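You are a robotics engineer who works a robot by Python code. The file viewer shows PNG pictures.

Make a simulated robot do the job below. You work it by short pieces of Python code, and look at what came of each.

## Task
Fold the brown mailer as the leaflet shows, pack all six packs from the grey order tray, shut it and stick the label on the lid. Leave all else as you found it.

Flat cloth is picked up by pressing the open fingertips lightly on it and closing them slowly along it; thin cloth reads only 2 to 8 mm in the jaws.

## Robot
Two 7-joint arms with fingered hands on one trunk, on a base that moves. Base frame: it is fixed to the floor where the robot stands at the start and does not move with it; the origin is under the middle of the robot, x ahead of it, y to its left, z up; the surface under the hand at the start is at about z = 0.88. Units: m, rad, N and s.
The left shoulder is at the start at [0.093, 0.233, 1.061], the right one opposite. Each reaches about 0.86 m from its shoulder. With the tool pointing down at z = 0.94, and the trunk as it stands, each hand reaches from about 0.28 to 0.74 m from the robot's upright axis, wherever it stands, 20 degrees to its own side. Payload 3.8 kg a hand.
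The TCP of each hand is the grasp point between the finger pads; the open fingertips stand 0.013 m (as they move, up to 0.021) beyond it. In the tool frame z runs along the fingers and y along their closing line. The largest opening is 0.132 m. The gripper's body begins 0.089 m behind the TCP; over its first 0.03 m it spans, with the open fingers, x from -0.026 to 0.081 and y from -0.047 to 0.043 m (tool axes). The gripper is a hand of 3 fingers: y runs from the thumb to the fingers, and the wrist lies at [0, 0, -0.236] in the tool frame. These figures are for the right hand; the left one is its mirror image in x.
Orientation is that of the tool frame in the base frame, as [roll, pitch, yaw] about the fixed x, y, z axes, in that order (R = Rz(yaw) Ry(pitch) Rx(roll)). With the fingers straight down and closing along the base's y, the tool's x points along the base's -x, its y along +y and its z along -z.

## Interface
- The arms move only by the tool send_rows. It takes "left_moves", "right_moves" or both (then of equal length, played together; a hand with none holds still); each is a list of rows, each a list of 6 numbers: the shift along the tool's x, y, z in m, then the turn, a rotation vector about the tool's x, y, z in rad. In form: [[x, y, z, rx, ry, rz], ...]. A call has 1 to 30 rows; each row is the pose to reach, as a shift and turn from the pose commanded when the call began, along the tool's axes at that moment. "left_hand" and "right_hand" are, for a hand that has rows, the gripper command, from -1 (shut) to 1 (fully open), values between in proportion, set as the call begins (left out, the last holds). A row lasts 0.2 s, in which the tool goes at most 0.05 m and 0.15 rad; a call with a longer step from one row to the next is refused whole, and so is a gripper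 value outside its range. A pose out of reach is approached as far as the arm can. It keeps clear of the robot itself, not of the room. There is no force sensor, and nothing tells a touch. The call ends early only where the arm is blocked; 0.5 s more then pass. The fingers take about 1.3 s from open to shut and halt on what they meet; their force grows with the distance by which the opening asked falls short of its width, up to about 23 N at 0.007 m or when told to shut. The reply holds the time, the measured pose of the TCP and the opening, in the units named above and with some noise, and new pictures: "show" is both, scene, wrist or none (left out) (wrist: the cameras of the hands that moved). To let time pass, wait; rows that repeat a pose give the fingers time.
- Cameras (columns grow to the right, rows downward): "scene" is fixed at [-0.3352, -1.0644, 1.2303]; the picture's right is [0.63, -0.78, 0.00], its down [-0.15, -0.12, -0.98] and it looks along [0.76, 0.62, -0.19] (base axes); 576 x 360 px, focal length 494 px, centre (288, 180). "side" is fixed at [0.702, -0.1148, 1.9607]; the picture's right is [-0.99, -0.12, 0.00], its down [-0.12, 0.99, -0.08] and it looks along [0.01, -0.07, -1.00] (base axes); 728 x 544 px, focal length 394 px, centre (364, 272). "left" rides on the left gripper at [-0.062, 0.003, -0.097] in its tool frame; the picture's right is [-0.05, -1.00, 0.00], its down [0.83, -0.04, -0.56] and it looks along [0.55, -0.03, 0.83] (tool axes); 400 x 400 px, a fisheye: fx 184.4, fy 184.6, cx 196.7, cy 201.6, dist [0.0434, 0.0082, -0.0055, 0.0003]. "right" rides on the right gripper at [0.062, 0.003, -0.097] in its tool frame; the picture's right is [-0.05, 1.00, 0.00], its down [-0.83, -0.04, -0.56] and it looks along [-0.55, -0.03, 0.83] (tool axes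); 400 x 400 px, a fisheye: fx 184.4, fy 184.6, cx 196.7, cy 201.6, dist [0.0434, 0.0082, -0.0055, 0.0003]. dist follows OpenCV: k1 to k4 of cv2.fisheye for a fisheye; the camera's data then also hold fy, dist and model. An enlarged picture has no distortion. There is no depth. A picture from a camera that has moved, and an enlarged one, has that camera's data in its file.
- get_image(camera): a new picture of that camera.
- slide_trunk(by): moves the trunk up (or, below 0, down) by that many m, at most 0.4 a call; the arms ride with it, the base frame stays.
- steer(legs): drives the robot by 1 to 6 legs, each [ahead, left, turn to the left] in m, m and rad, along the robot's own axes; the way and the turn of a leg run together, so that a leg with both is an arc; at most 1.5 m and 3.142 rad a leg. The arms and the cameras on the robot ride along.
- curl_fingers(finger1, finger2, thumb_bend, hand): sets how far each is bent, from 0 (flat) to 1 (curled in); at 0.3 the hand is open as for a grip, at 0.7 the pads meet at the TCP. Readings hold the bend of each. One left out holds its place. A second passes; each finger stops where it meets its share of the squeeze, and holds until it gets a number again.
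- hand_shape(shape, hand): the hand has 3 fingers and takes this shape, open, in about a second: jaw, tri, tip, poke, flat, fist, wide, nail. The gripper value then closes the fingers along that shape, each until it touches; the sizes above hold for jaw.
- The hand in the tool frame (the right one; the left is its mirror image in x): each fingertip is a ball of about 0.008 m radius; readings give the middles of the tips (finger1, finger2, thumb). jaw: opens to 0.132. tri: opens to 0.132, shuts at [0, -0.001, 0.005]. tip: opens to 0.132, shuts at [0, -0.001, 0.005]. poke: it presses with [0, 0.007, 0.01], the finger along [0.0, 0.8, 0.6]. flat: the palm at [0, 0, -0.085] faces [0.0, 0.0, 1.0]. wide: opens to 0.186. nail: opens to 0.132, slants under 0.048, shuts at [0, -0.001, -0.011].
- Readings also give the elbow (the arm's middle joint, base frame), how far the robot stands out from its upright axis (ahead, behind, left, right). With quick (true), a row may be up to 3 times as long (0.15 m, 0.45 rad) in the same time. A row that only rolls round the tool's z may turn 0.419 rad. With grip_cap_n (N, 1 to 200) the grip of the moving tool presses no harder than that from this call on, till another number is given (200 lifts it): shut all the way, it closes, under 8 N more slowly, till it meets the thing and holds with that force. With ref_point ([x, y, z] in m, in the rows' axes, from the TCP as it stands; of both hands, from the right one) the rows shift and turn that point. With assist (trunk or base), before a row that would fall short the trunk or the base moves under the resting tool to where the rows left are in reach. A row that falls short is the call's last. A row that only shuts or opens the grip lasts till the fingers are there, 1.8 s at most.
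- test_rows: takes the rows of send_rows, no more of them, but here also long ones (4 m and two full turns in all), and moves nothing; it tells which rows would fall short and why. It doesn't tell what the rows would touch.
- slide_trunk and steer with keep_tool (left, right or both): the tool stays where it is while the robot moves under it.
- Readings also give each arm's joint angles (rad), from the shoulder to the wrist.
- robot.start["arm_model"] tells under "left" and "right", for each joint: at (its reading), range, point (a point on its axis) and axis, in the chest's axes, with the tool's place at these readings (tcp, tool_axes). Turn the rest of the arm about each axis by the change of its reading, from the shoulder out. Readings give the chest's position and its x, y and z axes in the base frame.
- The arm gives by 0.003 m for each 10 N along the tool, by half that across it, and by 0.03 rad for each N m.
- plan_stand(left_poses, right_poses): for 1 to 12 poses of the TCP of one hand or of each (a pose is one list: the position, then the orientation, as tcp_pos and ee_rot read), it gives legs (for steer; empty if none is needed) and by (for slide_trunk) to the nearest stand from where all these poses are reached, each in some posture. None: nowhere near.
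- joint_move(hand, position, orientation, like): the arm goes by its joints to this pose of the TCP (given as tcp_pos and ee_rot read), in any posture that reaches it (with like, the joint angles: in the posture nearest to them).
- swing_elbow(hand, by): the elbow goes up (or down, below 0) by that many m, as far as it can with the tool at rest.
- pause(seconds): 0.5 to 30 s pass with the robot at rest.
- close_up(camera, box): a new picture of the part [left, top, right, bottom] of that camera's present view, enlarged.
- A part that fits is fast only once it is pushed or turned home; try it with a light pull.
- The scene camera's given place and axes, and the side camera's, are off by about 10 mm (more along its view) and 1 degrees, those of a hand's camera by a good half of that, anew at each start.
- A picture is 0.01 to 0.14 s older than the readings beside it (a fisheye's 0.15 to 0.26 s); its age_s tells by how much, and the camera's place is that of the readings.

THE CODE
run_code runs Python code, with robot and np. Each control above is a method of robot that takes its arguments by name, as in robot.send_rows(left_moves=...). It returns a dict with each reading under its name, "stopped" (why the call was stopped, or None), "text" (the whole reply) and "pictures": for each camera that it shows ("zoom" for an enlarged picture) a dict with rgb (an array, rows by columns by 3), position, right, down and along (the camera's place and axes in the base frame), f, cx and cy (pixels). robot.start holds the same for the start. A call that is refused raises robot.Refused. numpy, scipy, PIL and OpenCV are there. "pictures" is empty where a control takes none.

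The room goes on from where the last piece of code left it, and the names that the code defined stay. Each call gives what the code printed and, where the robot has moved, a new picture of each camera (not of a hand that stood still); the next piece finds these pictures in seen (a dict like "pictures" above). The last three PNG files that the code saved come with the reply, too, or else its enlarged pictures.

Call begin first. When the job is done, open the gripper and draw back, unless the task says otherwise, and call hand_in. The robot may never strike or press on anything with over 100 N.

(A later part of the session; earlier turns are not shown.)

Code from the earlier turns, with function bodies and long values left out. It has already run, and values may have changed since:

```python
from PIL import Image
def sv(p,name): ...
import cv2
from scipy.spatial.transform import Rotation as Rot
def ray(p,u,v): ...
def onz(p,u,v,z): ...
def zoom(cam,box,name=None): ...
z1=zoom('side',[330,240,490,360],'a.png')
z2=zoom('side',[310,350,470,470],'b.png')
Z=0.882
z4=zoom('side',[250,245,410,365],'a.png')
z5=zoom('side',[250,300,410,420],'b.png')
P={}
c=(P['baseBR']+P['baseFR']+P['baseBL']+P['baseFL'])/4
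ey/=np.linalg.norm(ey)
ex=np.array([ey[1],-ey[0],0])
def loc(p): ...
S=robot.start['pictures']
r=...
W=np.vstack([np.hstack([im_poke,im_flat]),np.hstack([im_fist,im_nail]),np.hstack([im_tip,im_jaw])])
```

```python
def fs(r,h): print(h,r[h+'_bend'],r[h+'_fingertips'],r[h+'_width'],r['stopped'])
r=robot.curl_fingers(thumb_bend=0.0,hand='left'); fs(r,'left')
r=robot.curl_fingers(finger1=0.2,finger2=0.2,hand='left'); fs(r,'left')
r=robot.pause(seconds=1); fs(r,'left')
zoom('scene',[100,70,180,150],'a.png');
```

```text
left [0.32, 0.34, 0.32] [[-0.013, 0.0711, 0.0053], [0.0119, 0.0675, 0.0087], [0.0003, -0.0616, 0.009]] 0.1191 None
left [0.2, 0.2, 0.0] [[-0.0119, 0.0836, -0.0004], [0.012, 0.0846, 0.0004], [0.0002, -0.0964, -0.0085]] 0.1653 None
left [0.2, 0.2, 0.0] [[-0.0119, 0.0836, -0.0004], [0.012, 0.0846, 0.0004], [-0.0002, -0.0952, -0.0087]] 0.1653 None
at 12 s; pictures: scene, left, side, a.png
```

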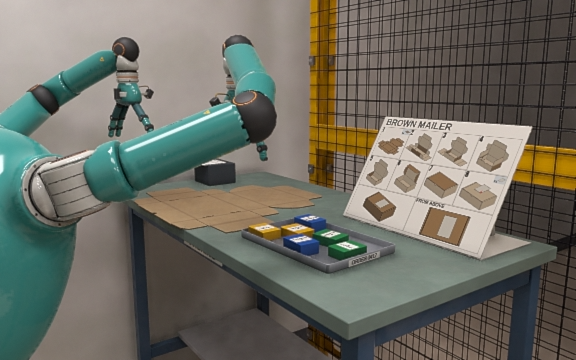

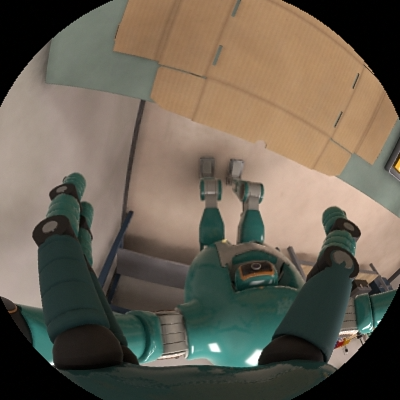

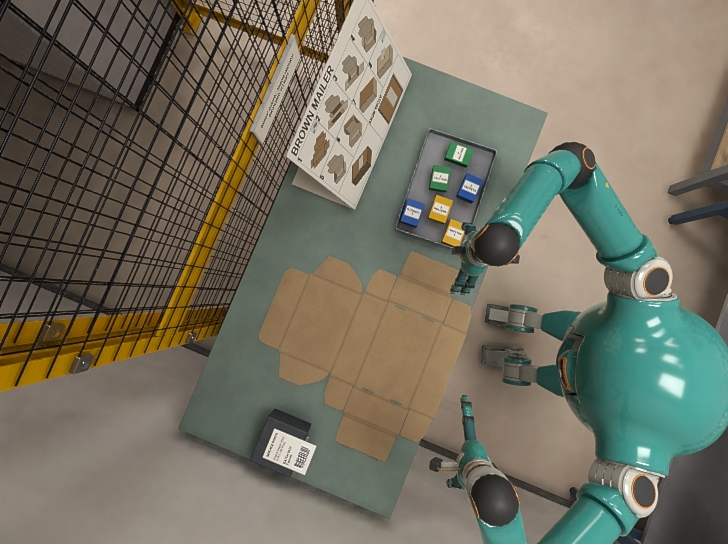

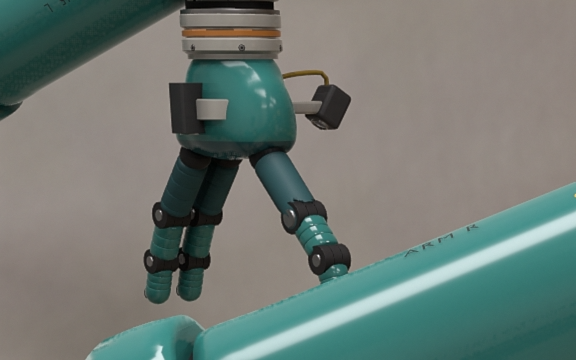

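```python
ims=[]
for b in [0.0,0.4,0.5,0.6,0.7,0.8,0.9]:
    r=robot.curl_fingers(finger1=b,finger2=b,hand='left'); print(b,r['left_bend'],r['left_fingertips'][0])
r=robot.curl_fingers(finger1=0.1,finger2=0.1,hand='left')
for b in [0.4,0.5,0.6,0.7,0.8,0.9]:
    r=robot.curl_fingers(thumb_bend=b,hand='left'); print(b,r['left_bend'],r['left_fingertips'][2])
r=robot.curl_fingers(thumb_bend=0.3,hand='left')
r=robot.hand_shape(shape='nail',hand='left'); fs(r,'left')
for g in [0,-0.3,-0.5,-0.7,-1]:
    r=robot.send_rows(left_moves=[[0]*6]*3,left_hand=g); fs(r,'left')
    if g in(0,-0.5,-0.7,-1): ims.append(zoom('left',[140,150,260,270])['rgb'])
Image.fromarray(np.vstack([np.hstack(ims[:2]),np.hstack(ims[2:])])).save('a.png')
zoom('scene',[110,100,160,145],'b.png');
```

```text
0.0 [0.01, 0.02, 0.0] [-0.0125, 0.1031, -0.0124]
0.4 [0.32, 0.15, 0.0] [-0.0123, 0.0703, 0.0052]
0.5 [0.5, 0.26, 0.31] [-0.012, 0.0414, 0.0059]
0.6 [0.6, 0.5, 0.22] [-0.0115, 0.0241, 0.0054]
0.7 [0.7, 0.69, 0.3] [-0.0125, 0.0081, 0.0043]
0.8 [0.8, 0.8, 0.0] [-0.012, -0.0078, -0.0085]
0.9 [0.9, 0.9, 0.0] [-0.0114, -0.0185, -0.0249]
0.4 [0.29, 0.29, 0.37] [0.0001, -0.0586, 0.0043]
0.5 [0.1, 0.1, 0.4] [0.0007, -0.034, 0.0009]
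0.6 [0.1, 0.1, 0.6] [-0.0006, -0.0214, 0.002]
0.7 [0.1, 0.1, 0.71] [-0.0002, -0.0059, 0.0022]
0.8 [0.1, 0.1, 0.81] [-0.0004, 0.0079, -0.0074]
0.9 [0.1, 0.1, 0.89] [0.0002, 0.0198, -0.0201]
left [0.3, 0.3, 0.23] [[-0.0121, 0.0743, 0.0049], [0.0126, 0.0739, 0.0048], [-0.0001, -0.0737, 0.0048]] 0.1309 None
left [0.51, 0.51, 0.45] [[-0.0127, 0.0391, 0.0007], [0.0123, 0.0415, 0.0006], [0.0009, -0.041, 0.0016]] 0.0663 None
left [0.6, 0.6, 0.42] [[-0.0123, 0.0312, -0.0117], [0.0122, 0.0318, -0.0106], [0.0001, -0.0322, -0.0118]] 0.0437 None
left [0.65, 0.65, 0.48] [[-0.0119, 0.0241, -0.0109], [0.0113, 0.0247, -0.0116], [0.0002, -0.0247, -0.0117]] 0.032 None
left [0.7, 0.7, 0.53] [[-0.0114, 0.0167, -0.0106], [0.0115, 0.0188, -0.0109], [0.001, -0.0192, -0.0122]] 0.0193 None
left [0.78, 0.78, 0.91] [[-0.0121, 0.0013, -0.0133], [0.0132, 0.0013, -0.0135], [0.0004, -0.0036, -0.0143]] 0.0001 None
at 39 s; pictures: scene, left, side, a.png, b.png
```

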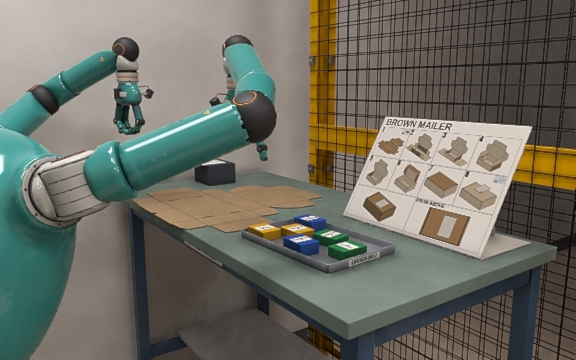

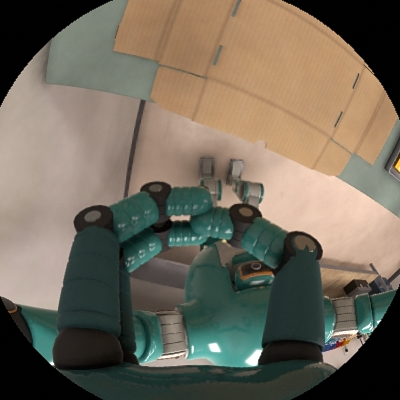

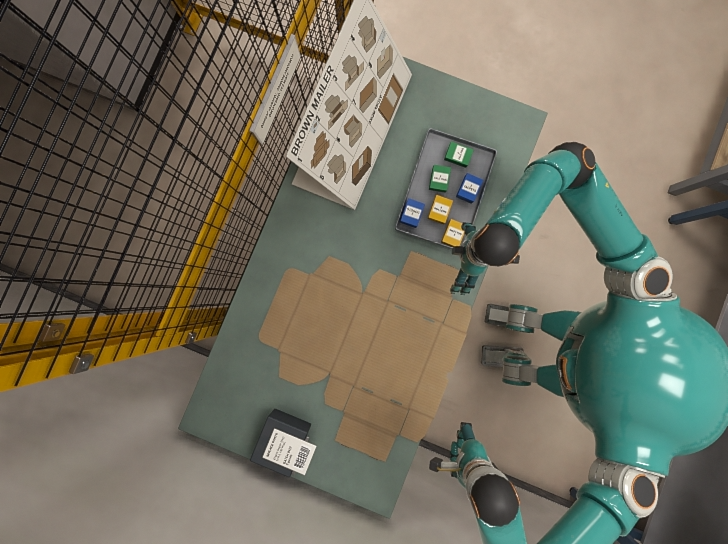

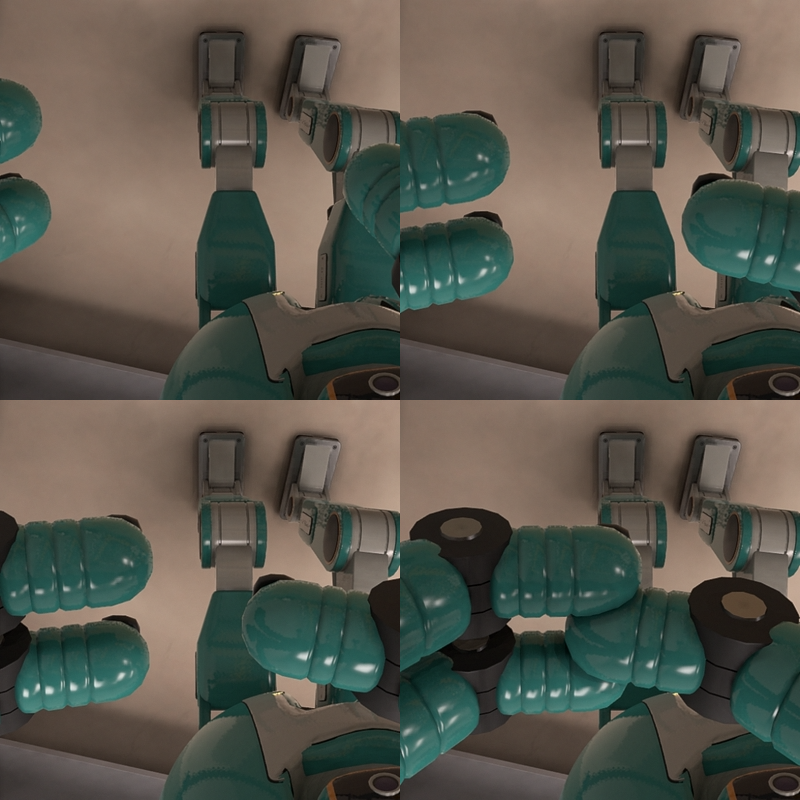

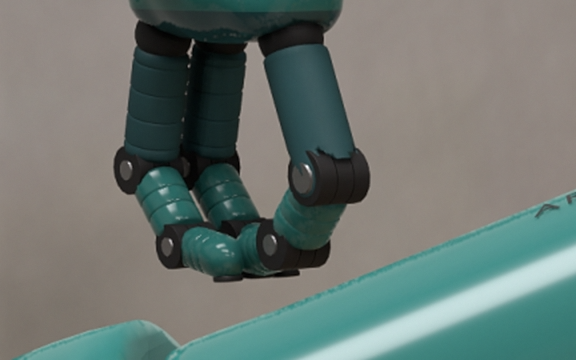

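```python
O=np.array([c[0],c[1],0.]); RT=np.column_stack([ex,ey,[0,0,1.]])
def TB(p): return O+RT@np.array(p,float)
def BT(p): return RT.T@(np.array(p,float)-O)
def unit(a): a=np.array(a,float); return a/np.linalg.norm(a)
def ori(z,y):
    z=unit(z); y=np.array(y,float); y=unit(y-z*(y@z)); return np.column_stack([np.cross(y,z),y,z])
LAST={}; CMD={}
def meas(h,r=None):
    r=r or LAST
    return BT(r[h+'_tcp_pos']), RT.T@Rot.from_euler('xyz',r[h+'_ee_rot']).as_matrix()
def upd(r):
    LAST.update({k:v for k,v in r.items() if k!='pictures'}); return r
def sync(hs=('left','right')):
    for h in hs: CMD[h]=meas(h)
def tips(h):
    p,R=meas(h); return np.array([p+R@np.array(t) for t in LAST[h+'_fingertips']])
def st(hs=('left','right')):
    for h in hs:
        p,R=meas(h); e=p-CMD[h][0]; a=Rot.from_matrix(R@CMD[h][1].T).as_rotvec()
        print(h,'p',p,'err_mm',np.round(e*1000,1),'rot',np.round(a,3),'w',LAST[h+'_width'],'elb',np.round(BT(LAST[h+'_elbow']),3),'q',LAST[h+'_joint angles'])
def interp(a,b,s):
    return a[0]+(b[0]-a[0])*s, Rot.from_rotvec(Rot.from_matrix(b[1]@a[1].T).as_rotvec()*s).as_matrix()@a[1]
def dist(a,b): return np.linalg.norm(b[0]-a[0]), np.linalg.norm(Rot.from_matrix(b[1]@a[1].T).as_rotvec())
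def row(a,b): return list(map(float,np.r_[a[1].T@(b[0]-a[0]),Rot.from_matrix(a[1].T@b[1]).as_rotvec()]))
def norm_wp(h,w):
    if isinstance(w,tuple): w=[w]
    out=[]; R=CMD[h][1]
    for p,Rr in w:
        if Rr is not None: R=Rr
        out.append((np.array(p,float),R))
    return out
def plan(left=None,right=None,ds=0.03,da=0.12):
    W={h:norm_wp(h,w) for h,w in (('left',left),('right',right)) if w is not None}
    n=max(len(w) for w in W.values())
    for h in W: W[h]=[CMD[h]]+W[h]+[W[h][-1]]*(n-len(W[h]))
    out={h:[] for h in W}
    for i in range(n):
        k=max(1,max(int(np.ceil(max(dist(W[h][i],W[h][i+1])[0]/ds,dist(W[h][i],W[h][i+1])[1]/da)-1e-6)) for h in W))
        for h in W: out[h]+=[interp(W[h][i],W[h][i+1],(j+1)/k) for j in range(k)]
    return out
def go(left=None,right=None,ds=0.03,da=0.12,lg=None,rg=None,**kw):
    out=plan(left,right,ds,da); n=len(next(iter(out.values())))
    for i in range(0,n,30):
        a={h+'_moves':[row(CMD[h],x) for x in out[h][i:i+30]] for h in out}
        if i==0:
            if lg is not None: a['left_hand']=lg
            if rg is not None: a['right_hand']=rg
        r=upd(robot.send_rows(**a,**kw))
        if r['stopped']:
            print('STOPPED',r['stopped']); print(r['text'][:600]); sync(list(out)); return False
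        for h in out: CMD[h]=out[h][i:i+30][-1]
        first=r['text'].split('\nt:')[0] if not r['text'].startswith('t:') else ''
        if first: print('NOTE',first)
    return True
def test(left=None,right=None):
    W={h:norm_wp(h,w) for h,w in (('left',left),('right',right)) if w is not None}
    r=robot.test_rows(**{h+'_moves':[row(CMD[h],x) for x in W[h]] for h in W}); print(r['text'][:900]); return r
def grip(h,g,**kw):
    return upd(robot.send_rows(**{h+'_moves':[[0]*6],h+'_hand':g},**kw))
def basepose():
    x,y,a=LAST['robot x, y, heading']; return np.r_[BT([x,y,0])[:2],a-np.arctan2(ex[1],ex[0])]
def drive(u,v,a=0,**kw):
    b=basepose(); d=np.array([u,v])-b[:2]; ca,sa=np.cos(b[2]),np.sin(b[2])
    legs=[]
    dl=[ca*d[0]+sa*d[1],-sa*d[0]+ca*d[1],0]
    if np.hypot(dl[0],dl[1])>0.003: legs.append([float(x) for x in dl])
    if abs(a-b[2])>0.01: legs.append([0,0,float(a-b[2])])
    r=upd(robot.steer(legs=legs,**kw)); print('base',basepose(),r['stopped']); return r
upd(robot.send_rows(left_moves=[[0]*6],left_hand=1)); upd(robot.hand_shape(shape='jaw',hand='left')); sync(); st(); print(basepose())
upd(robot.steer(legs=[[0,0,-0.276]])); print(basepose())
drive(-0.55,-0.13); sync(); st(); print(LAST['text'])
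```

```text
left p [-0.1634  0.1202  1.0884] err_mm [0. 0. 0.] rot [0. 0. 0.] w 0.1319 elb [-0.354  0.307  1.188] q [2.342, 1.187, -1.077, 1.663, -1.129, 2.011, -0.422]
right p [-0.0253 -0.2591  1.0724] err_mm [0. 0. 0.] rot [0. 0. 0.] w 0.1318 elb [-0.137 -0.504  1.171] q [2.274, 1.264, -1.089, 1.599, 1.934, -2.011, -0.604]
[-0.5642 -0.1786  0.2763]
[-0.5668 -0.1755  0.0043]
base [-0.5499 -0.1333  0.0053] None
left p [-0.0817  0.0464  1.0893] err_mm [0. 0. 0.] rot [0. 0. 0.] w 0.1319 elb [-0.213  0.278  1.189] q [2.342, 1.187, -1.077, 1.663, -1.129, 2.011, -0.422]
right p [-0.0504 -0.3565  1.0728] err_mm [0. 0. 0.] rot [0. 0. 0.] w 0.1318 elb [-0.222 -0.56   1.171] q [2.274, 1.264, -1.089, 1.599, 1.934, -2.011, -0.604]
t: 46.0
left_tcp_pos: [0.5269, 0.0827, 1.0893]
left_ee_rot: [3.14, 0.002, 2.872]
left_width: 0.1319
left_shape: jaw
left_bend: [0.3, 0.3, 0.3]
left_fingertips: [[-0.0118, 0.0743, 0.0049], [0.0118, 0.0743, 0.0057], [0.0002, -0.0746, 0.0043]]
left_joint angles: [2.342, 1.187, -1.077, 1.663, -1.129, 2.011, -0.422]
left_elbow: [0.4639, 0.3412, 1.1888]
right_tcp_pos: [0.4475, -0.3135, 1.0728]
right_ee_rot: [-3.14, 0.001, 2.871]
right_width: 0.1318
right_shape: jaw
right_bend: [0.3, 0.3, 0.3]
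right_fingertips: [[0.0116, 0.0736, 0.0049], [-0.0117, 0.0734, 0.0046], [0.0004, -0.0741, 0.0036]]
right_joint angles: [2.274, 1.264, -1.089, 1.599, 1.934, -2.011, -0.604]
right_elbow: [0.2271, -0.4623, 1.1714]
trunk travel left (down, up): [-0.35, 0.132]
robot x, y, heading: [0.0275, 0.037, -0.27]
stands out: [0.556, 0.28, 0.479, 0.501]
chest position: [0.0734, 0.0253, 1.05]
chest axes: [[0.842, -0.2341, -0.486], [0.2676, 0.9635, -0.0003], [0.4684, -0.1298, 0.874]]
at 46 s; pictures: scene, right, left, side
```

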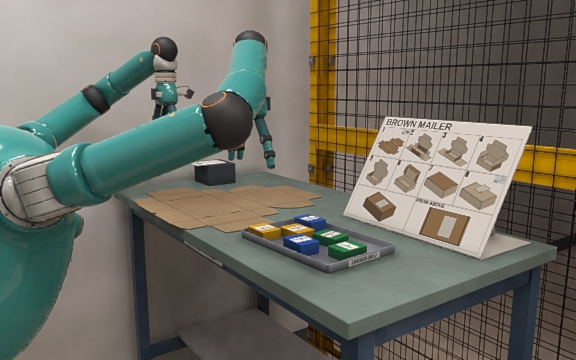

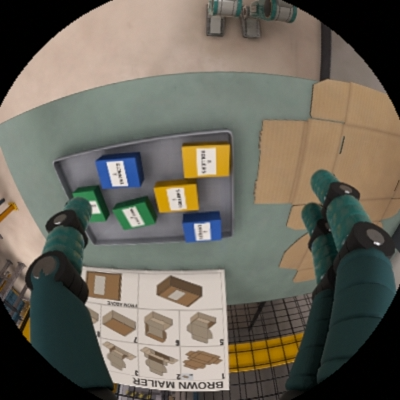

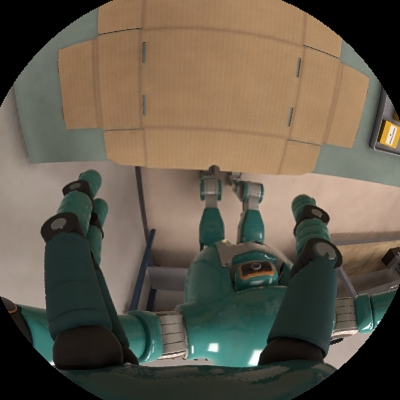

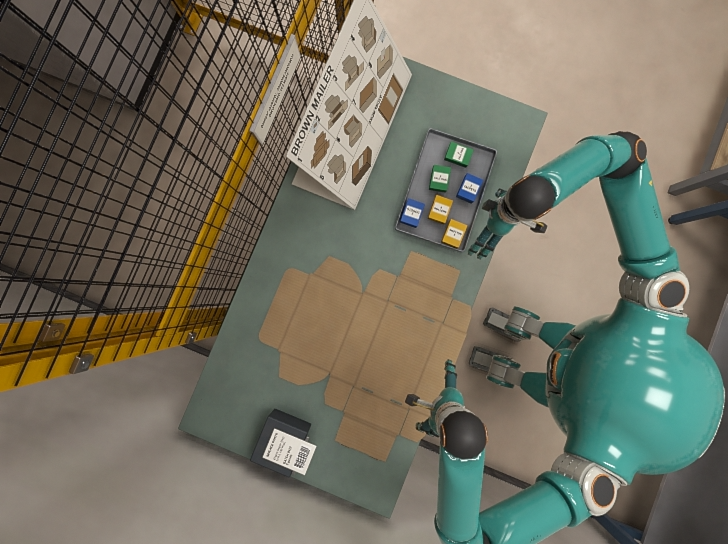

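```python
def proj(p,X):
    d=np.array(X,float)-p['position']; x,y,z=d@p['right'],d@p['down'],d@p['along']
    if 'dist' in p and p.get('dist') is not None:
        rr=np.hypot(x,y); th=np.arctan2(rr,z); k=p['dist']; td=th*(1+k[0]*th**2+k[1]*th**4+k[2]*th**6+k[3]*th**8)
        return np.array([p['cx']+p['f']*td*x/rr,p['cy']+p['fy']*td*y/rr])
    return np.array([p['cx']+p['f']*x/z,p['cy']+p.get('fy',p['f'])*y/z])
def img(cam):
    r=upd(robot.get_image(camera=cam)); return r['pictures'][cam]
def DOWN(yaw=0,tu=0,tv=0):
    # fingers down; yaw in deg about z; then lean so that the tips point toward +u by tu deg, toward +v by tv deg
    R=Rot.from_euler('z',yaw,degrees=True).as_matrix()@np.diag([-1.,1,-1])
    return Rot.from_rotvec(np.radians([tv,-tu,0])).as_matrix()@R
SL={'L1':[0.045,0.128,0.893],'L2':[-0.038,0.128,0.893],'R1':[0.045,-0.107,0.893],'R2':[-0.038,-0.107,0.893]}
OBS=[]; TH=[]
def findslot(z,pred):
    im=cv2.GaussianBlur(z['rgb'].astype(np.float32),(0,0),1.2)
    q=(im[...,0]-im[...,1])/(im.sum(2)+1)*3
    br=np.median(q); m=((q<br*0.5)|(im.sum(2)<0.55*np.median(im.sum(2)))).astype(np.uint8)
    n,lab,stt,cen=cv2.connectedComponentsWithStats(m); best=None
    H,Wd=m.shape
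    for i in range(1,n):
        x,y,w,h,a=stt[i]
        if x==0 or y==0 or x+w>=Wd or y+h>=H or a<150: continue
        d=np.linalg.norm(cen[i]-pred)
        if best is None or d<best[0]: best=(d,cen[i],a)
    return best
def observe(cam):
    p=img(cam)
    for n,X in SL.items():
        u,v=proj(p,TB(X))
        if cam in('left','right'):
            if np.hypot(u-200,v-200)>165: continue
            s=np.clip(184*0.032/np.linalg.norm(TB(X)-p['position']),14,40)
        else: s=16 if cam=='side' else 14
        z=zoom(cam,[u-s,v-s,u+s,v+s] ); b=findslot(z,proj(z,TB(X)))
        if b is None: continue
        o,d=ray(z,*b[1]); t=z['rgb'].copy(); cv2.circle(t,tuple(int(x) for x in b[1]),6,(255,0,0),-1)
        t=cv2.resize(t,(130,130)); cv2.putText(t,f'{len(OBS)} {n}',(2,14),0,0.5,(255,255,255),1); TH.append(t)
        OBS.append(dict(cam=cam,n=n,o=BT(o),d=RT.T@d,pose=meas(cam) if cam in('left','right') else None))
def sheet(L,name,k=9):
    L=L+[np.zeros_like(L[0])]*(-len(L)%k); Image.fromarray(np.vstack([np.hstack(L[i:i+k]) for i in range(0,len(L),k)])).save(name)
observe('side'); observe('scene'); observe('left')
for p,R in [([0.02,0.02,1.06],DOWN(0,10)),([0.05,-0.02,1.0],DOWN(0,25)),([0.0,0.0,1.04],DOWN(-50,15)),([-0.02,0.0,1.04],DOWN(-100,15)),([0.0,-0.02,1.04],DOWN(45,15)),([-0.04,-0.02,1.05],DOWN(90,20))]:
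    if not go(left=(p,R)): break
    robot.pause(seconds=0.5); observe('left'); st(['left'])
    if BT(LAST['left_elbow'])[1]>0.32: break
sheet(TH,'a.png')
```

```text
left p [0.021  0.0202 1.0589] err_mm [ 1.   0.2 -1.1] rot [-0.002 -0.    -0.003] w 0.1319 elb [-0.199  0.24   1.198] q [2.419, 1.075, -1.333, 1.466, -1.321, 1.758, -0.623]
left p [ 0.0474 -0.0218  0.9978] err_mm [-2.6 -1.8 -2.2] rot [-0.003  0.004 -0.003] w 0.1319 elb [-0.19   0.243  1.178] q [2.346, 1.065, -1.401, 1.712, -1.592, 1.484, -0.398]
left p [-0.0023 -0.0009  1.0396] err_mm [-2.3 -0.9 -0.4] rot [-0.002 -0.001 -0.002] w 0.1319 elb [-0.203  0.252  1.195] q [2.405, 1.117, -1.33, 1.686, -1.372, 1.665, -1.333]
left p [-0.0203 -0.0009  1.0399] err_mm [-0.3 -0.9 -0.1] rot [ 0.    -0.004 -0.005] w 0.1319 elb [-0.205  0.261  1.19 ] q [2.368, 1.136, -1.262, 1.766, -1.381, 1.698, -2.145]
left p [-0.0005 -0.0189  1.0383] err_mm [-0.5  1.1 -1.7] rot [-0.003  0.007 -0.001] w 0.1319 elb [-0.206  0.238  1.207] q [2.478, 1.07, -1.428, 1.655, -1.33, 1.614, 0.342]
left p [-0.0409 -0.0195  1.0504] err_mm [-0.9  0.5  0.4] rot [-0.006 -0.002  0.003] w 0.1319 elb [-0.224  0.257  1.229] q [2.555, 1.157, -1.45, 1.883, -1.342, 1.566, 1.279]
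at 62 s; pictures: scene, left, side, a.png
```

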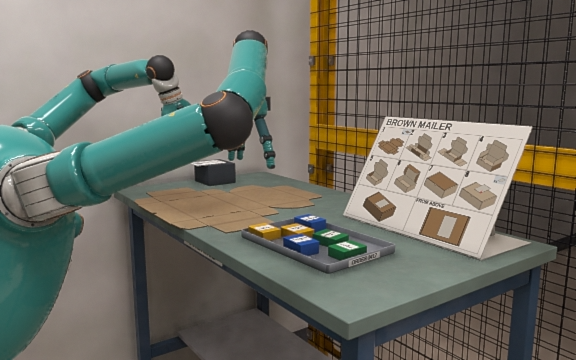

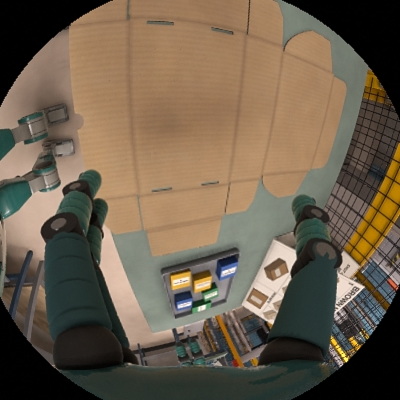

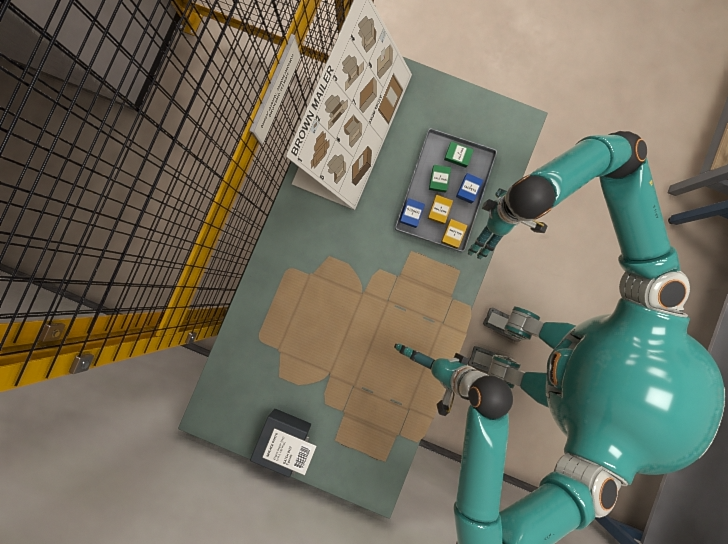

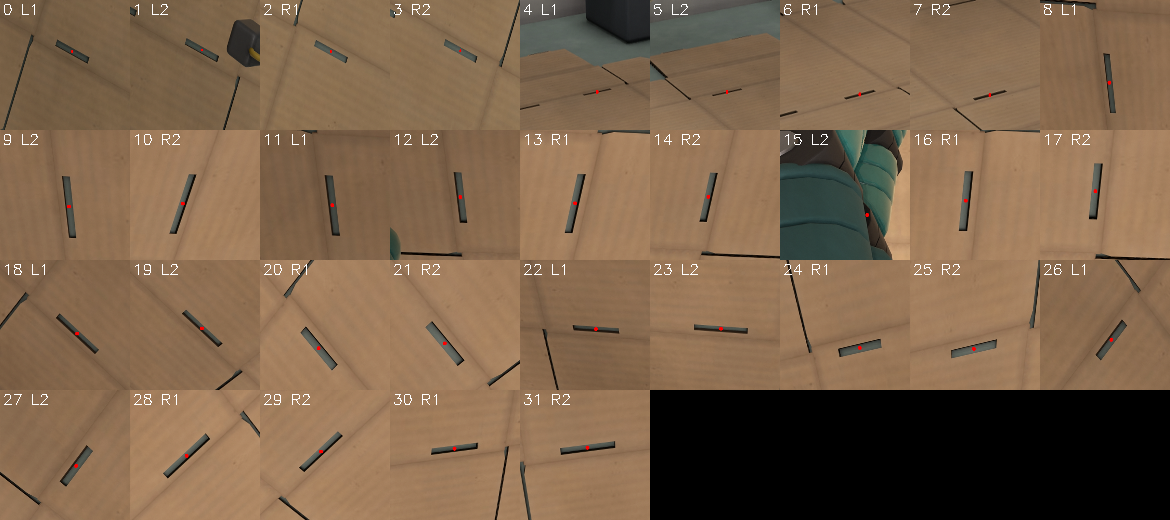

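```python
go(left=([-0.08,0.11,1.08],DOWN(0,15))); st(['left'])
n0=len(TH)
for p,R in [([-0.04,-0.14,1.06],DOWN(0,10)),([-0.04,-0.1,1.0],DOWN(0,10,10)),([-0.02,-0.1,1.04],DOWN(50,15,10)),([-0.02,-0.1,1.04],DOWN(100,15,10)),([0.0,-0.1,1.04],DOWN(-45,15,10)),([0.0,-0.08,1.05],DOWN(-90,20,10))]:
    if not go(right=(p,R)): break
    robot.pause(seconds=0.5); observe('right'); st(['right'])
sheet(TH[n0:],'a.png')
```

```text
left p [-0.0799  0.1108  1.0792] err_mm [ 0.1  0.8 -0.8] rot [-0.003  0.001 -0.002] w 0.1319 elb [-0.294  0.346  1.199] q [2.477, 1.506, -1.288, 1.939, -1.225, 1.761, -0.55]
right p [-0.0419 -0.1398  1.0577] err_mm [-1.9  0.2 -2.3] rot [-0.002  0.004 -0.003] w 0.1318 elb [-0.176 -0.417  1.22 ] q [2.522, 0.799, -1.351, 1.508, 1.894, -1.714, -0.276]
right p [-0.0408 -0.1     1.    ] err_mm [-0.8  0.   0. ] rot [-0.006 -0.001 -0.003] w 0.1318 elb [-0.161 -0.421  1.184] q [2.382, 0.808, -1.319, 1.639, 1.812, -1.487, -0.178]
right p [-0.0206 -0.0999  1.039 ] err_mm [-0.6  0.1 -1. ] rot [ 0.002  0.    -0.001] w 0.1318 elb [-0.166 -0.418  1.191] q [2.412, 0.796, -1.257, 1.569, 1.754, -1.548, -1.089]
right p [-0.0211 -0.1015  1.039 ] err_mm [-1.1 -1.5 -1. ] rot [ 0.002 -0.003 -0.003] w 0.1318 elb [-0.158 -0.419  1.185] q [2.37, 0.785, -1.199, 1.573, 1.716, -1.587, -1.953]
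right p [ 0.0002 -0.0995  1.0405] err_mm [0.2 0.5 0.5] rot [ 0.002  0.002 -0.002] w 0.1318 elb [-0.17  -0.413  1.202] q [2.464, 0.789, -1.36, 1.484, 1.806, -1.487, 0.489]
right p [-0.0008 -0.0806  1.0503] err_mm [-0.8 -0.6  0.3] rot [ 0.003  0.003 -0.001] w 0.1318 elb [-0.18  -0.397  1.222] q [2.534, 0.761, -1.428, 1.511, 1.778, -1.417, 1.333]
at 82 s; pictures: scene, right, left, side, a.png
```

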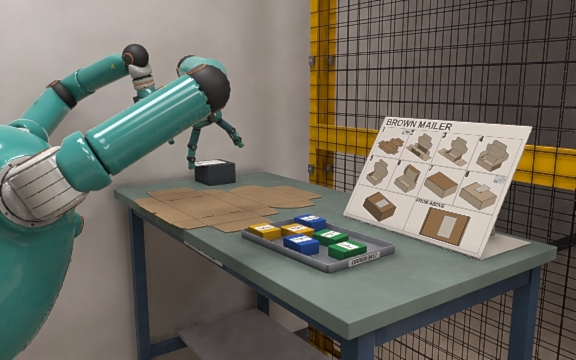

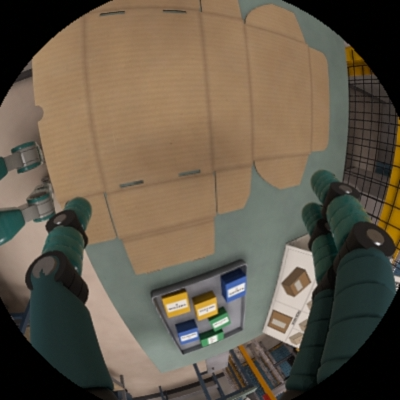

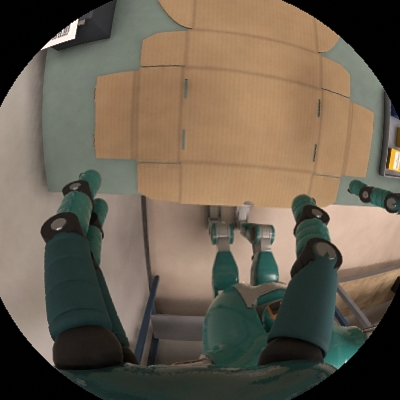

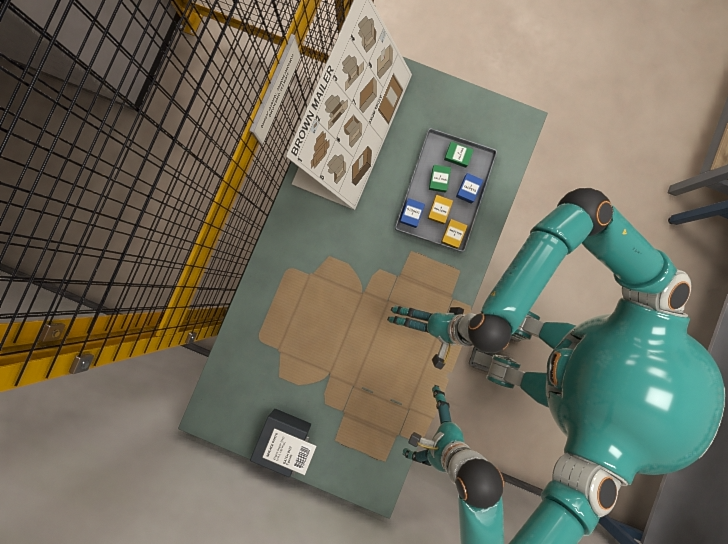

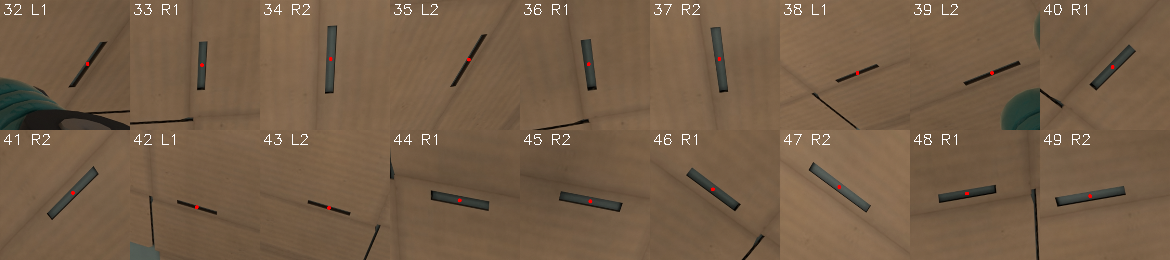

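```python
go(right=([-0.05,-0.25,1.06],DOWN(0,10)))
go(left=([-0.03,0.04,1.08],DOWN(0,15))); st()
from scipy.optimize import least_squares
cams=['left','right','side','scene']; names=list(SL)
OB=[o for i,o in enumerate(OBS) if i!=15]
def corr(cam,o,d,pose,x):
    k=cams.index(cam); w=x[6*k:6*k+3]; t=x[6*k+3:6*k+6]
    if pose is not None: w=pose[1]@w; t=pose[1]@t
    return o+t, Rot.from_rotvec(w).apply(d)
def res(x):
    out=[]
    for o in OB:
        oo,d=corr(o['cam'],o['o'],o['d'],o['pose'],x); X=x[24+3*names.index(o['n']):][:3]
        e=X-oo; out+=list((e-d*(e@d))/0.0007)
    for k in range(4):
        s=0.6 if k<2 else 1
        out+=list(x[6*k:6*k+3]/(0.012*s))+list(x[6*k+3:6*k+6]/(0.009*s))
    return np.array(out)
sol=least_squares(res,np.r_[np.zeros(24),np.array([SL[n] for n in names]).ravel()],loss='soft_l1'); CAL=sol.x
print(CAL[:24].reshape(4,6)); print(CAL[24:].reshape(4,3)); print(np.round(np.linalg.norm(res(CAL)[:-24].reshape(-1,3),axis=1)*0.7,1))
```

```text
left p [-0.0306  0.0401  1.0785] err_mm [-0.6  0.1 -1.5] rot [-0.004  0.001  0.002] w 0.1319 elb [-0.238  0.284  1.208] q [2.48, 1.244, -1.323, 1.742, -1.29, 1.735, -0.496]
right p [-0.0506 -0.2513  1.059 ] err_mm [-0.6 -1.3 -1. ] rot [ 0.006  0.004 -0.001] w 0.1318 elb [-0.207 -0.515  1.203] q [2.429, 1.115, -1.262, 1.735, 1.892, -1.768, -0.36]
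[[-0.008   0.003   0.0071 -0.0031  0.0008  0.0008]
 [-0.0007  0.0153  0.0035 -0.0076  0.0002  0.0165]
 [ 0.0092 -0.0003 -0.0063  0.0007  0.0044  0.0009]
 [ 0.0062 -0.002   0.0019 -0.0072  0.0153  0.0009]]
[[ 0.0438  0.1335  0.8868]
 [-0.0392  0.1337  0.8865]
 [ 0.0437 -0.1029  0.8862]
 [-0.0396 -0.1029  0.8862]]
[0.1 0.1 0.1 0.1 0.1 0.3 0.2 0.2 0.3 0.4 0.7 0.8 0.7 0.7 0.6 0.8 0.7 0.8 0.6 0.8 0.6 0.6 0.8 0.5 0.7 0.5 0.2 1.2 1.  0.5 0.5 0.3 0.9 0.7 1.  0.3 0.1 0.9 1.1
 0.7 1.1 0.5 0.3 0.3 0.3 0.1 0.2 0.4 0.1]
at 86 s; pictures: scene, right, left, side
```

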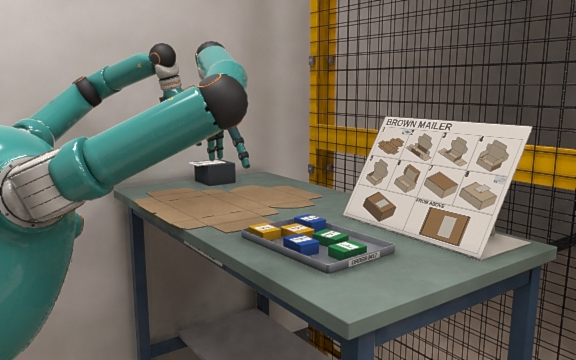

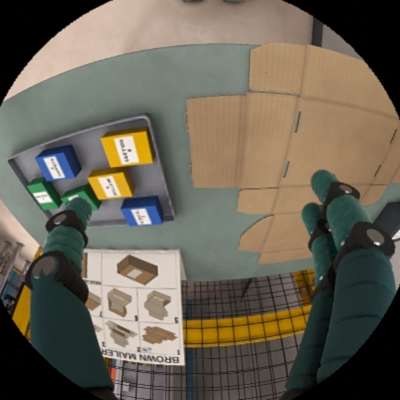

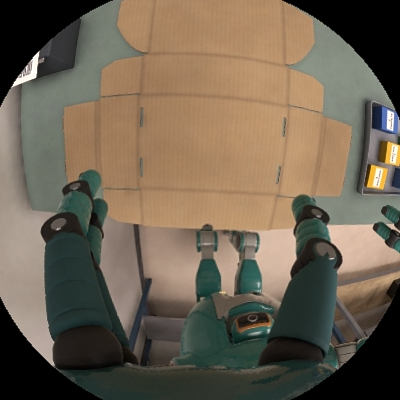

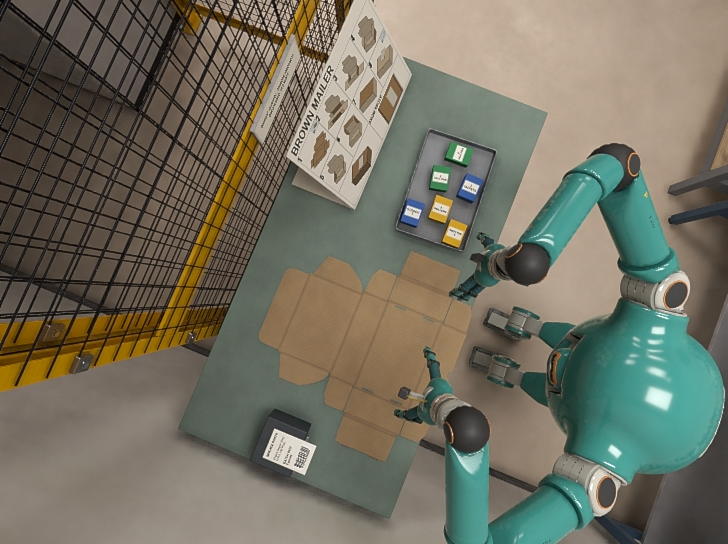

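```python
def cal(p,cam):
    q=dict(p); k=cams.index(cam); w=CAL[6*k:6*k+3]; t=CAL[6*k+3:6*k+6]
    if cam in('left','right'):
        R=meas(cam)[1]; w=R@w; t=R@t
    q['position']=BT(p['position'])+t
    for a in('right','down','along'): q[a]=Rot.from_rotvec(w).apply(RT.T@np.array(p[a]))
    q['cam']=cam; return q
def I(cam): return cal(img(cam),cam)
def Zm(cam,box,name=None): return cal(zoom(cam,[float(b) for b in box],name),cam)
def projN(p,X):
    d=np.atleast_2d(np.array(X,float))-p['position']; x,y,z=d@p['right'],d@p['down'],d@p['along']
    if p.get('dist') is not None:
        rr=np.hypot(x,y)+1e-12; th=np.arctan2(rr,z); k=p['dist']; td=th*(1+k[0]*th**2+k[1]*th**4+k[2]*th**6+k[3]*th**8)
        return np.column_stack([p['cx']+p['f']*td*x/rr,p['cy']+p['fy']*td*y/rr])
    z=np.maximum(z,1e-4)
    return np.column_stack([p['cx']+p['f']*x/z,p['cy']+p.get('fy',p['f'])*y/z])
FULL={}
def look(cam,X,rad,name=None):
    p=I(cam); u,v=projN(p,X)[0]; s=p['f']*rad/np.linalg.norm(np.array(X)-p['position'])
    H,Wd=p['rgb'].shape[:2]; sx=s*Wd/H
    if sx>Wd/2-1: sx=Wd/2-1; s=sx*H/Wd
    u=np.clip(u,sx,Wd-sx); v=np.clip(v,s,H-s)
    return Zm(cam,[u-sx,v-s,u+sx,v+s],name)
def ortho(ur,vr,z,name='a.png',res=0.0005,cam='side',grid=0.02,tile=0.16):
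    us=np.arange(ur[1],ur[0],-res); vs=np.arange(vr[1],vr[0],-res); V,U=np.meshgrid(vs,us)
    out=np.zeros(U.shape+(3,),np.uint8); n=int(tile/res)
    for i in range(0,len(us),n):
        for j in range(0,len(vs),n):
            X=np.dstack([U[i:i+n,j:j+n],V[i:i+n,j:j+n],np.full(U[i:i+n,j:j+n].shape,z)])
            p=look(cam,X.reshape(-1,3).mean(0),tile*0.78); uv=projN(p,X.reshape(-1,3)).reshape(X.shape[:2]+(2,)).astype(np.float32)
            out[i:i+n,j:j+n]=cv2.remap(p['rgb'],uv[...,0],uv[...,1],cv2.INTER_CUBIC)
    raw=out.copy(); out=np.clip(out*1.35,0,255).astype(np.uint8)
    if grid:
        for u in np.arange(np.ceil(ur[0]/grid)*grid,ur[1],grid):
            y=int(round((ur[1]-u)/res)); cv2.putText(out,f'{u*1000:.0f}',(0,y+4),0,0.35,(255,255,255),1)
            for v in np.arange(np.ceil(vr[0]/grid)*grid,vr[1],grid):
                x=int(round((vr[1]-v)/res)); cv2.drawMarker(out,(x,y),(0,255,255),0,3,1)
        for v in np.arange(np.ceil(vr[0]/grid)*grid,vr[1],grid):
            x=int(round((vr[1]-v)/res)); cv2.putText(out,f'{v*1000:.0f}',(x-12,10),0,0.35,(255,255,255),1)
    Image.fromarray(out).save(name); return raw
go(left=([-0.17,0.02,1.1],DOWN(0,15)),right=([-0.17,-0.27,1.1],DOWN(0,15))); st()
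raw0=ortho([-0.18,0.40],[-0.32,0.32],0.8865)
```

```text
left p [-0.1715  0.0191  1.1008] err_mm [-1.5 -0.9  0.8] rot [-0.003 -0.004  0.003] w 0.1319 elb [-0.276  0.302  1.238] q [2.656, 1.342, -1.232, 2.121, -1.028, 1.773, -0.134]
right p [-0.1707 -0.2705  1.1   ] err_mm [-0.7 -0.5  0. ] rot [ 0.005  0.001 -0.001] w 0.1318 elb [-0.258 -0.554  1.237] q [2.609, 1.293, -1.168, 2.107, 2.103, -1.799, -0.084]
at 87 s; pictures: scene, right, left, side, a.png
```

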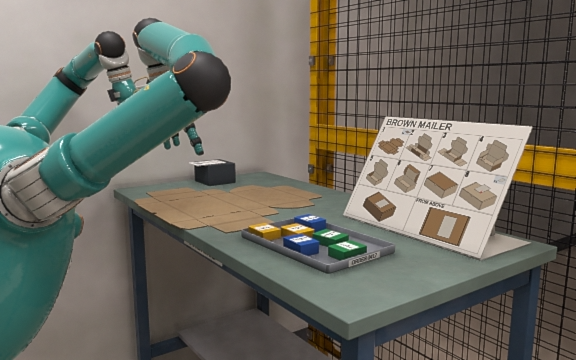

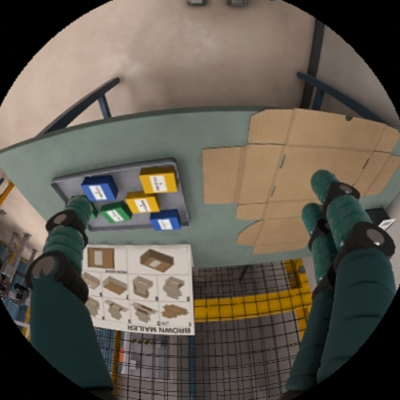

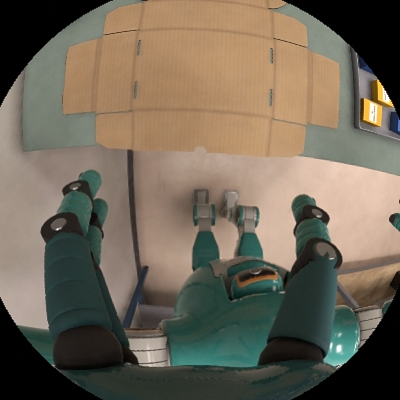

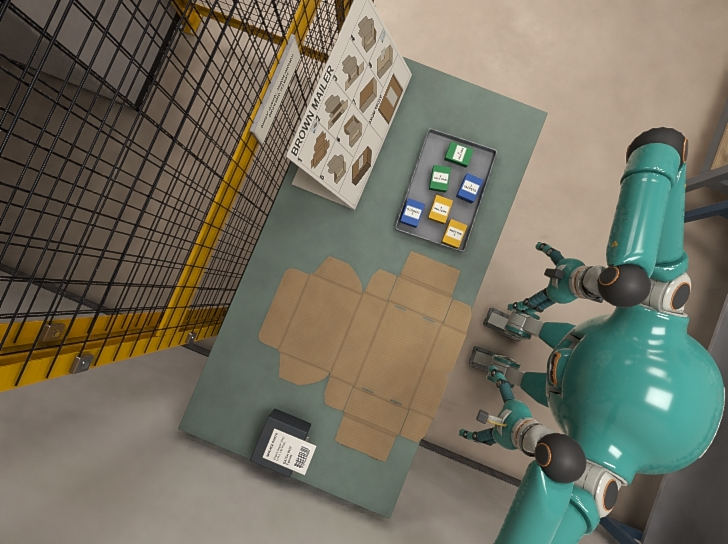

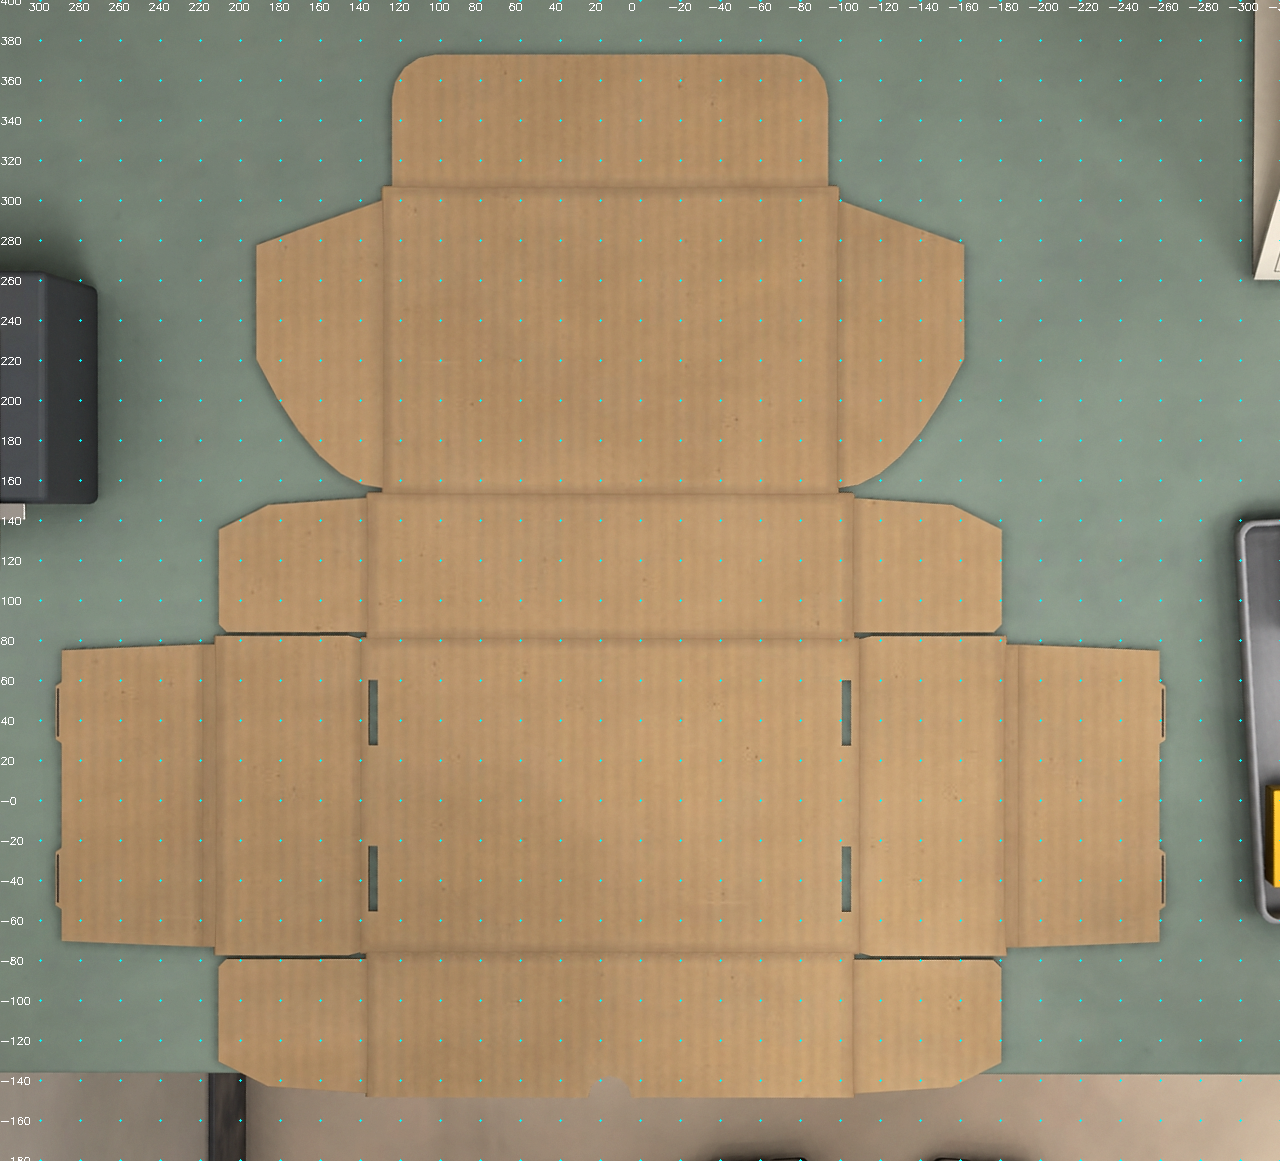

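```python
go(left=([-0.05,0.02,1.1],DOWN(0,15)),right=([-0.08,-0.28,1.0],DOWN(65,5))); st()
def handview(h='right',x=0.0):
    p,R=meas(h); ys=np.arange(-0.11,0.11,0.0005); zs=np.arange(-0.16,0.03,0.0005); Y,Zz=np.meshgrid(ys,zs)
    X=p+x*R[:,0]+Y[...,None]*R[:,1]+Zz[...,None]*R[:,2]
    q=look('scene',p-0.065*R[:,2],0.11); uv=projN(q,X.reshape(-1,3)).reshape(X.shape[:2]+(2,)).astype(np.float32)
    o=np.clip(cv2.remap(q['rgb'],uv[...,0],uv[...,1],cv2.INTER_CUBIC)*1.4,0,255).astype(np.uint8)
    for y in np.arange(-0.1,0.11,0.02):
        for z in np.arange(-0.16,0.03,0.02): cv2.drawMarker(o,(int(round((y+0.11)/0.0005)),int(round((z+0.16)/0.0005))),(255,255,0) if abs(y)+abs(z)>1e-6 else (255,0,0),0,5,1)
    for t in LAST[h+'_fingertips']: cv2.circle(o,(int(round((t[1]+0.11)/0.0005)),int(round((t[2]+0.16)/0.0005))),16,(255,0,255),1)
    return o
L=[]
for g in [1,0.3,-0.3,-1]:
    grip('right',g); robot.pause(seconds=0.5); L.append(handview()); fs(LAST,'right')
grip('right',1); upd(robot.hand_shape(shape='nail',hand='right'))
for g in [-0.3,-0.7]:
    grip('right',g); robot.pause(seconds=0.5); L.append(handview()); fs(LAST,'right')
grip('right',1); upd(robot.hand_shape(shape='jaw',hand='right'))
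upd(robot.curl_fingers(thumb_bend=0,hand='right'))
for b in [0.8,0.9,1.0]:
    upd(robot.curl_fingers(finger1=b,finger2=b,hand='right')); robot.pause(seconds=0.5); L.append(handview()); fs(LAST,'right')
sheet(L,'a.png',3)
```

```text
left p [-0.0506  0.0205  1.1012] err_mm [-0.6  0.5  1.2] rot [-0.003  0.003  0.002] w 0.1319 elb [-0.234  0.273  1.223] q [2.538, 1.208, -1.306, 1.747, -1.243, 1.773, -0.431]
right p [-0.0781 -0.2815  0.9995] err_mm [ 1.9 -1.5 -0.5] rot [-0.004  0.001  0.003] w 0.1318 elb [-0.205 -0.546  1.159] q [2.229, 1.211, -1.157, 1.915, 1.881, -1.765, -1.445]
right [0.3, 0.3, 0.3] [[0.0116, 0.0736, 0.0049], [-0.0117, 0.0734, 0.0046], [0.0004, -0.0741, 0.0036]] 0.1318 None
right [0.45, 0.45, 0.45] [[0.0123, 0.0495, 0.0059], [-0.0123, 0.0502, 0.0065], [0.0003, -0.0521, 0.0047]] 0.0846 None
right [0.56, 0.56, 0.56] [[0.0119, 0.031, 0.0051], [-0.0123, 0.0315, 0.0051], [0.0001, -0.0308, 0.0041]] 0.0464 None
right [0.72, 0.72, 0.7] [[0.0119, 0.0031, 0.0046], [-0.0126, 0.0025, 0.0045], [0.0002, -0.005, 0.0028]] 0.0003 None
right [0.6, 0.6, 0.42] [[0.0116, 0.0311, -0.011], [-0.0122, 0.0312, -0.0115], [0.0006, -0.0321, -0.0115]] 0.0434 None
right [0.71, 0.71, 0.54] [[0.0119, 0.0154, -0.0122], [-0.012, 0.0158, -0.012], [-0.0002, -0.0172, -0.0129]] 0.0188 None
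right [0.6, 0.6, 0.32] [[0.0121, 0.0231, 0.0109], [-0.0118, 0.0225, 0.0105], [0.0003, -0.0959, -0.009]] 0.1054 None
right [0.87, 0.87, 0.0] [[0.0124, -0.0166, -0.0196], [-0.0119, -0.017, -0.0185], [-0.0003, -0.0958, -0.0095]] 0.0654 None
right [0.99, 0.99, 0.0] [[0.0117, -0.0216, -0.0427], [-0.0125, -0.0224, -0.0433], [-0.0003, -0.0958, -0.0095]] 0.0672 None
at 113 s; pictures: scene, right, left, side, a.png
```

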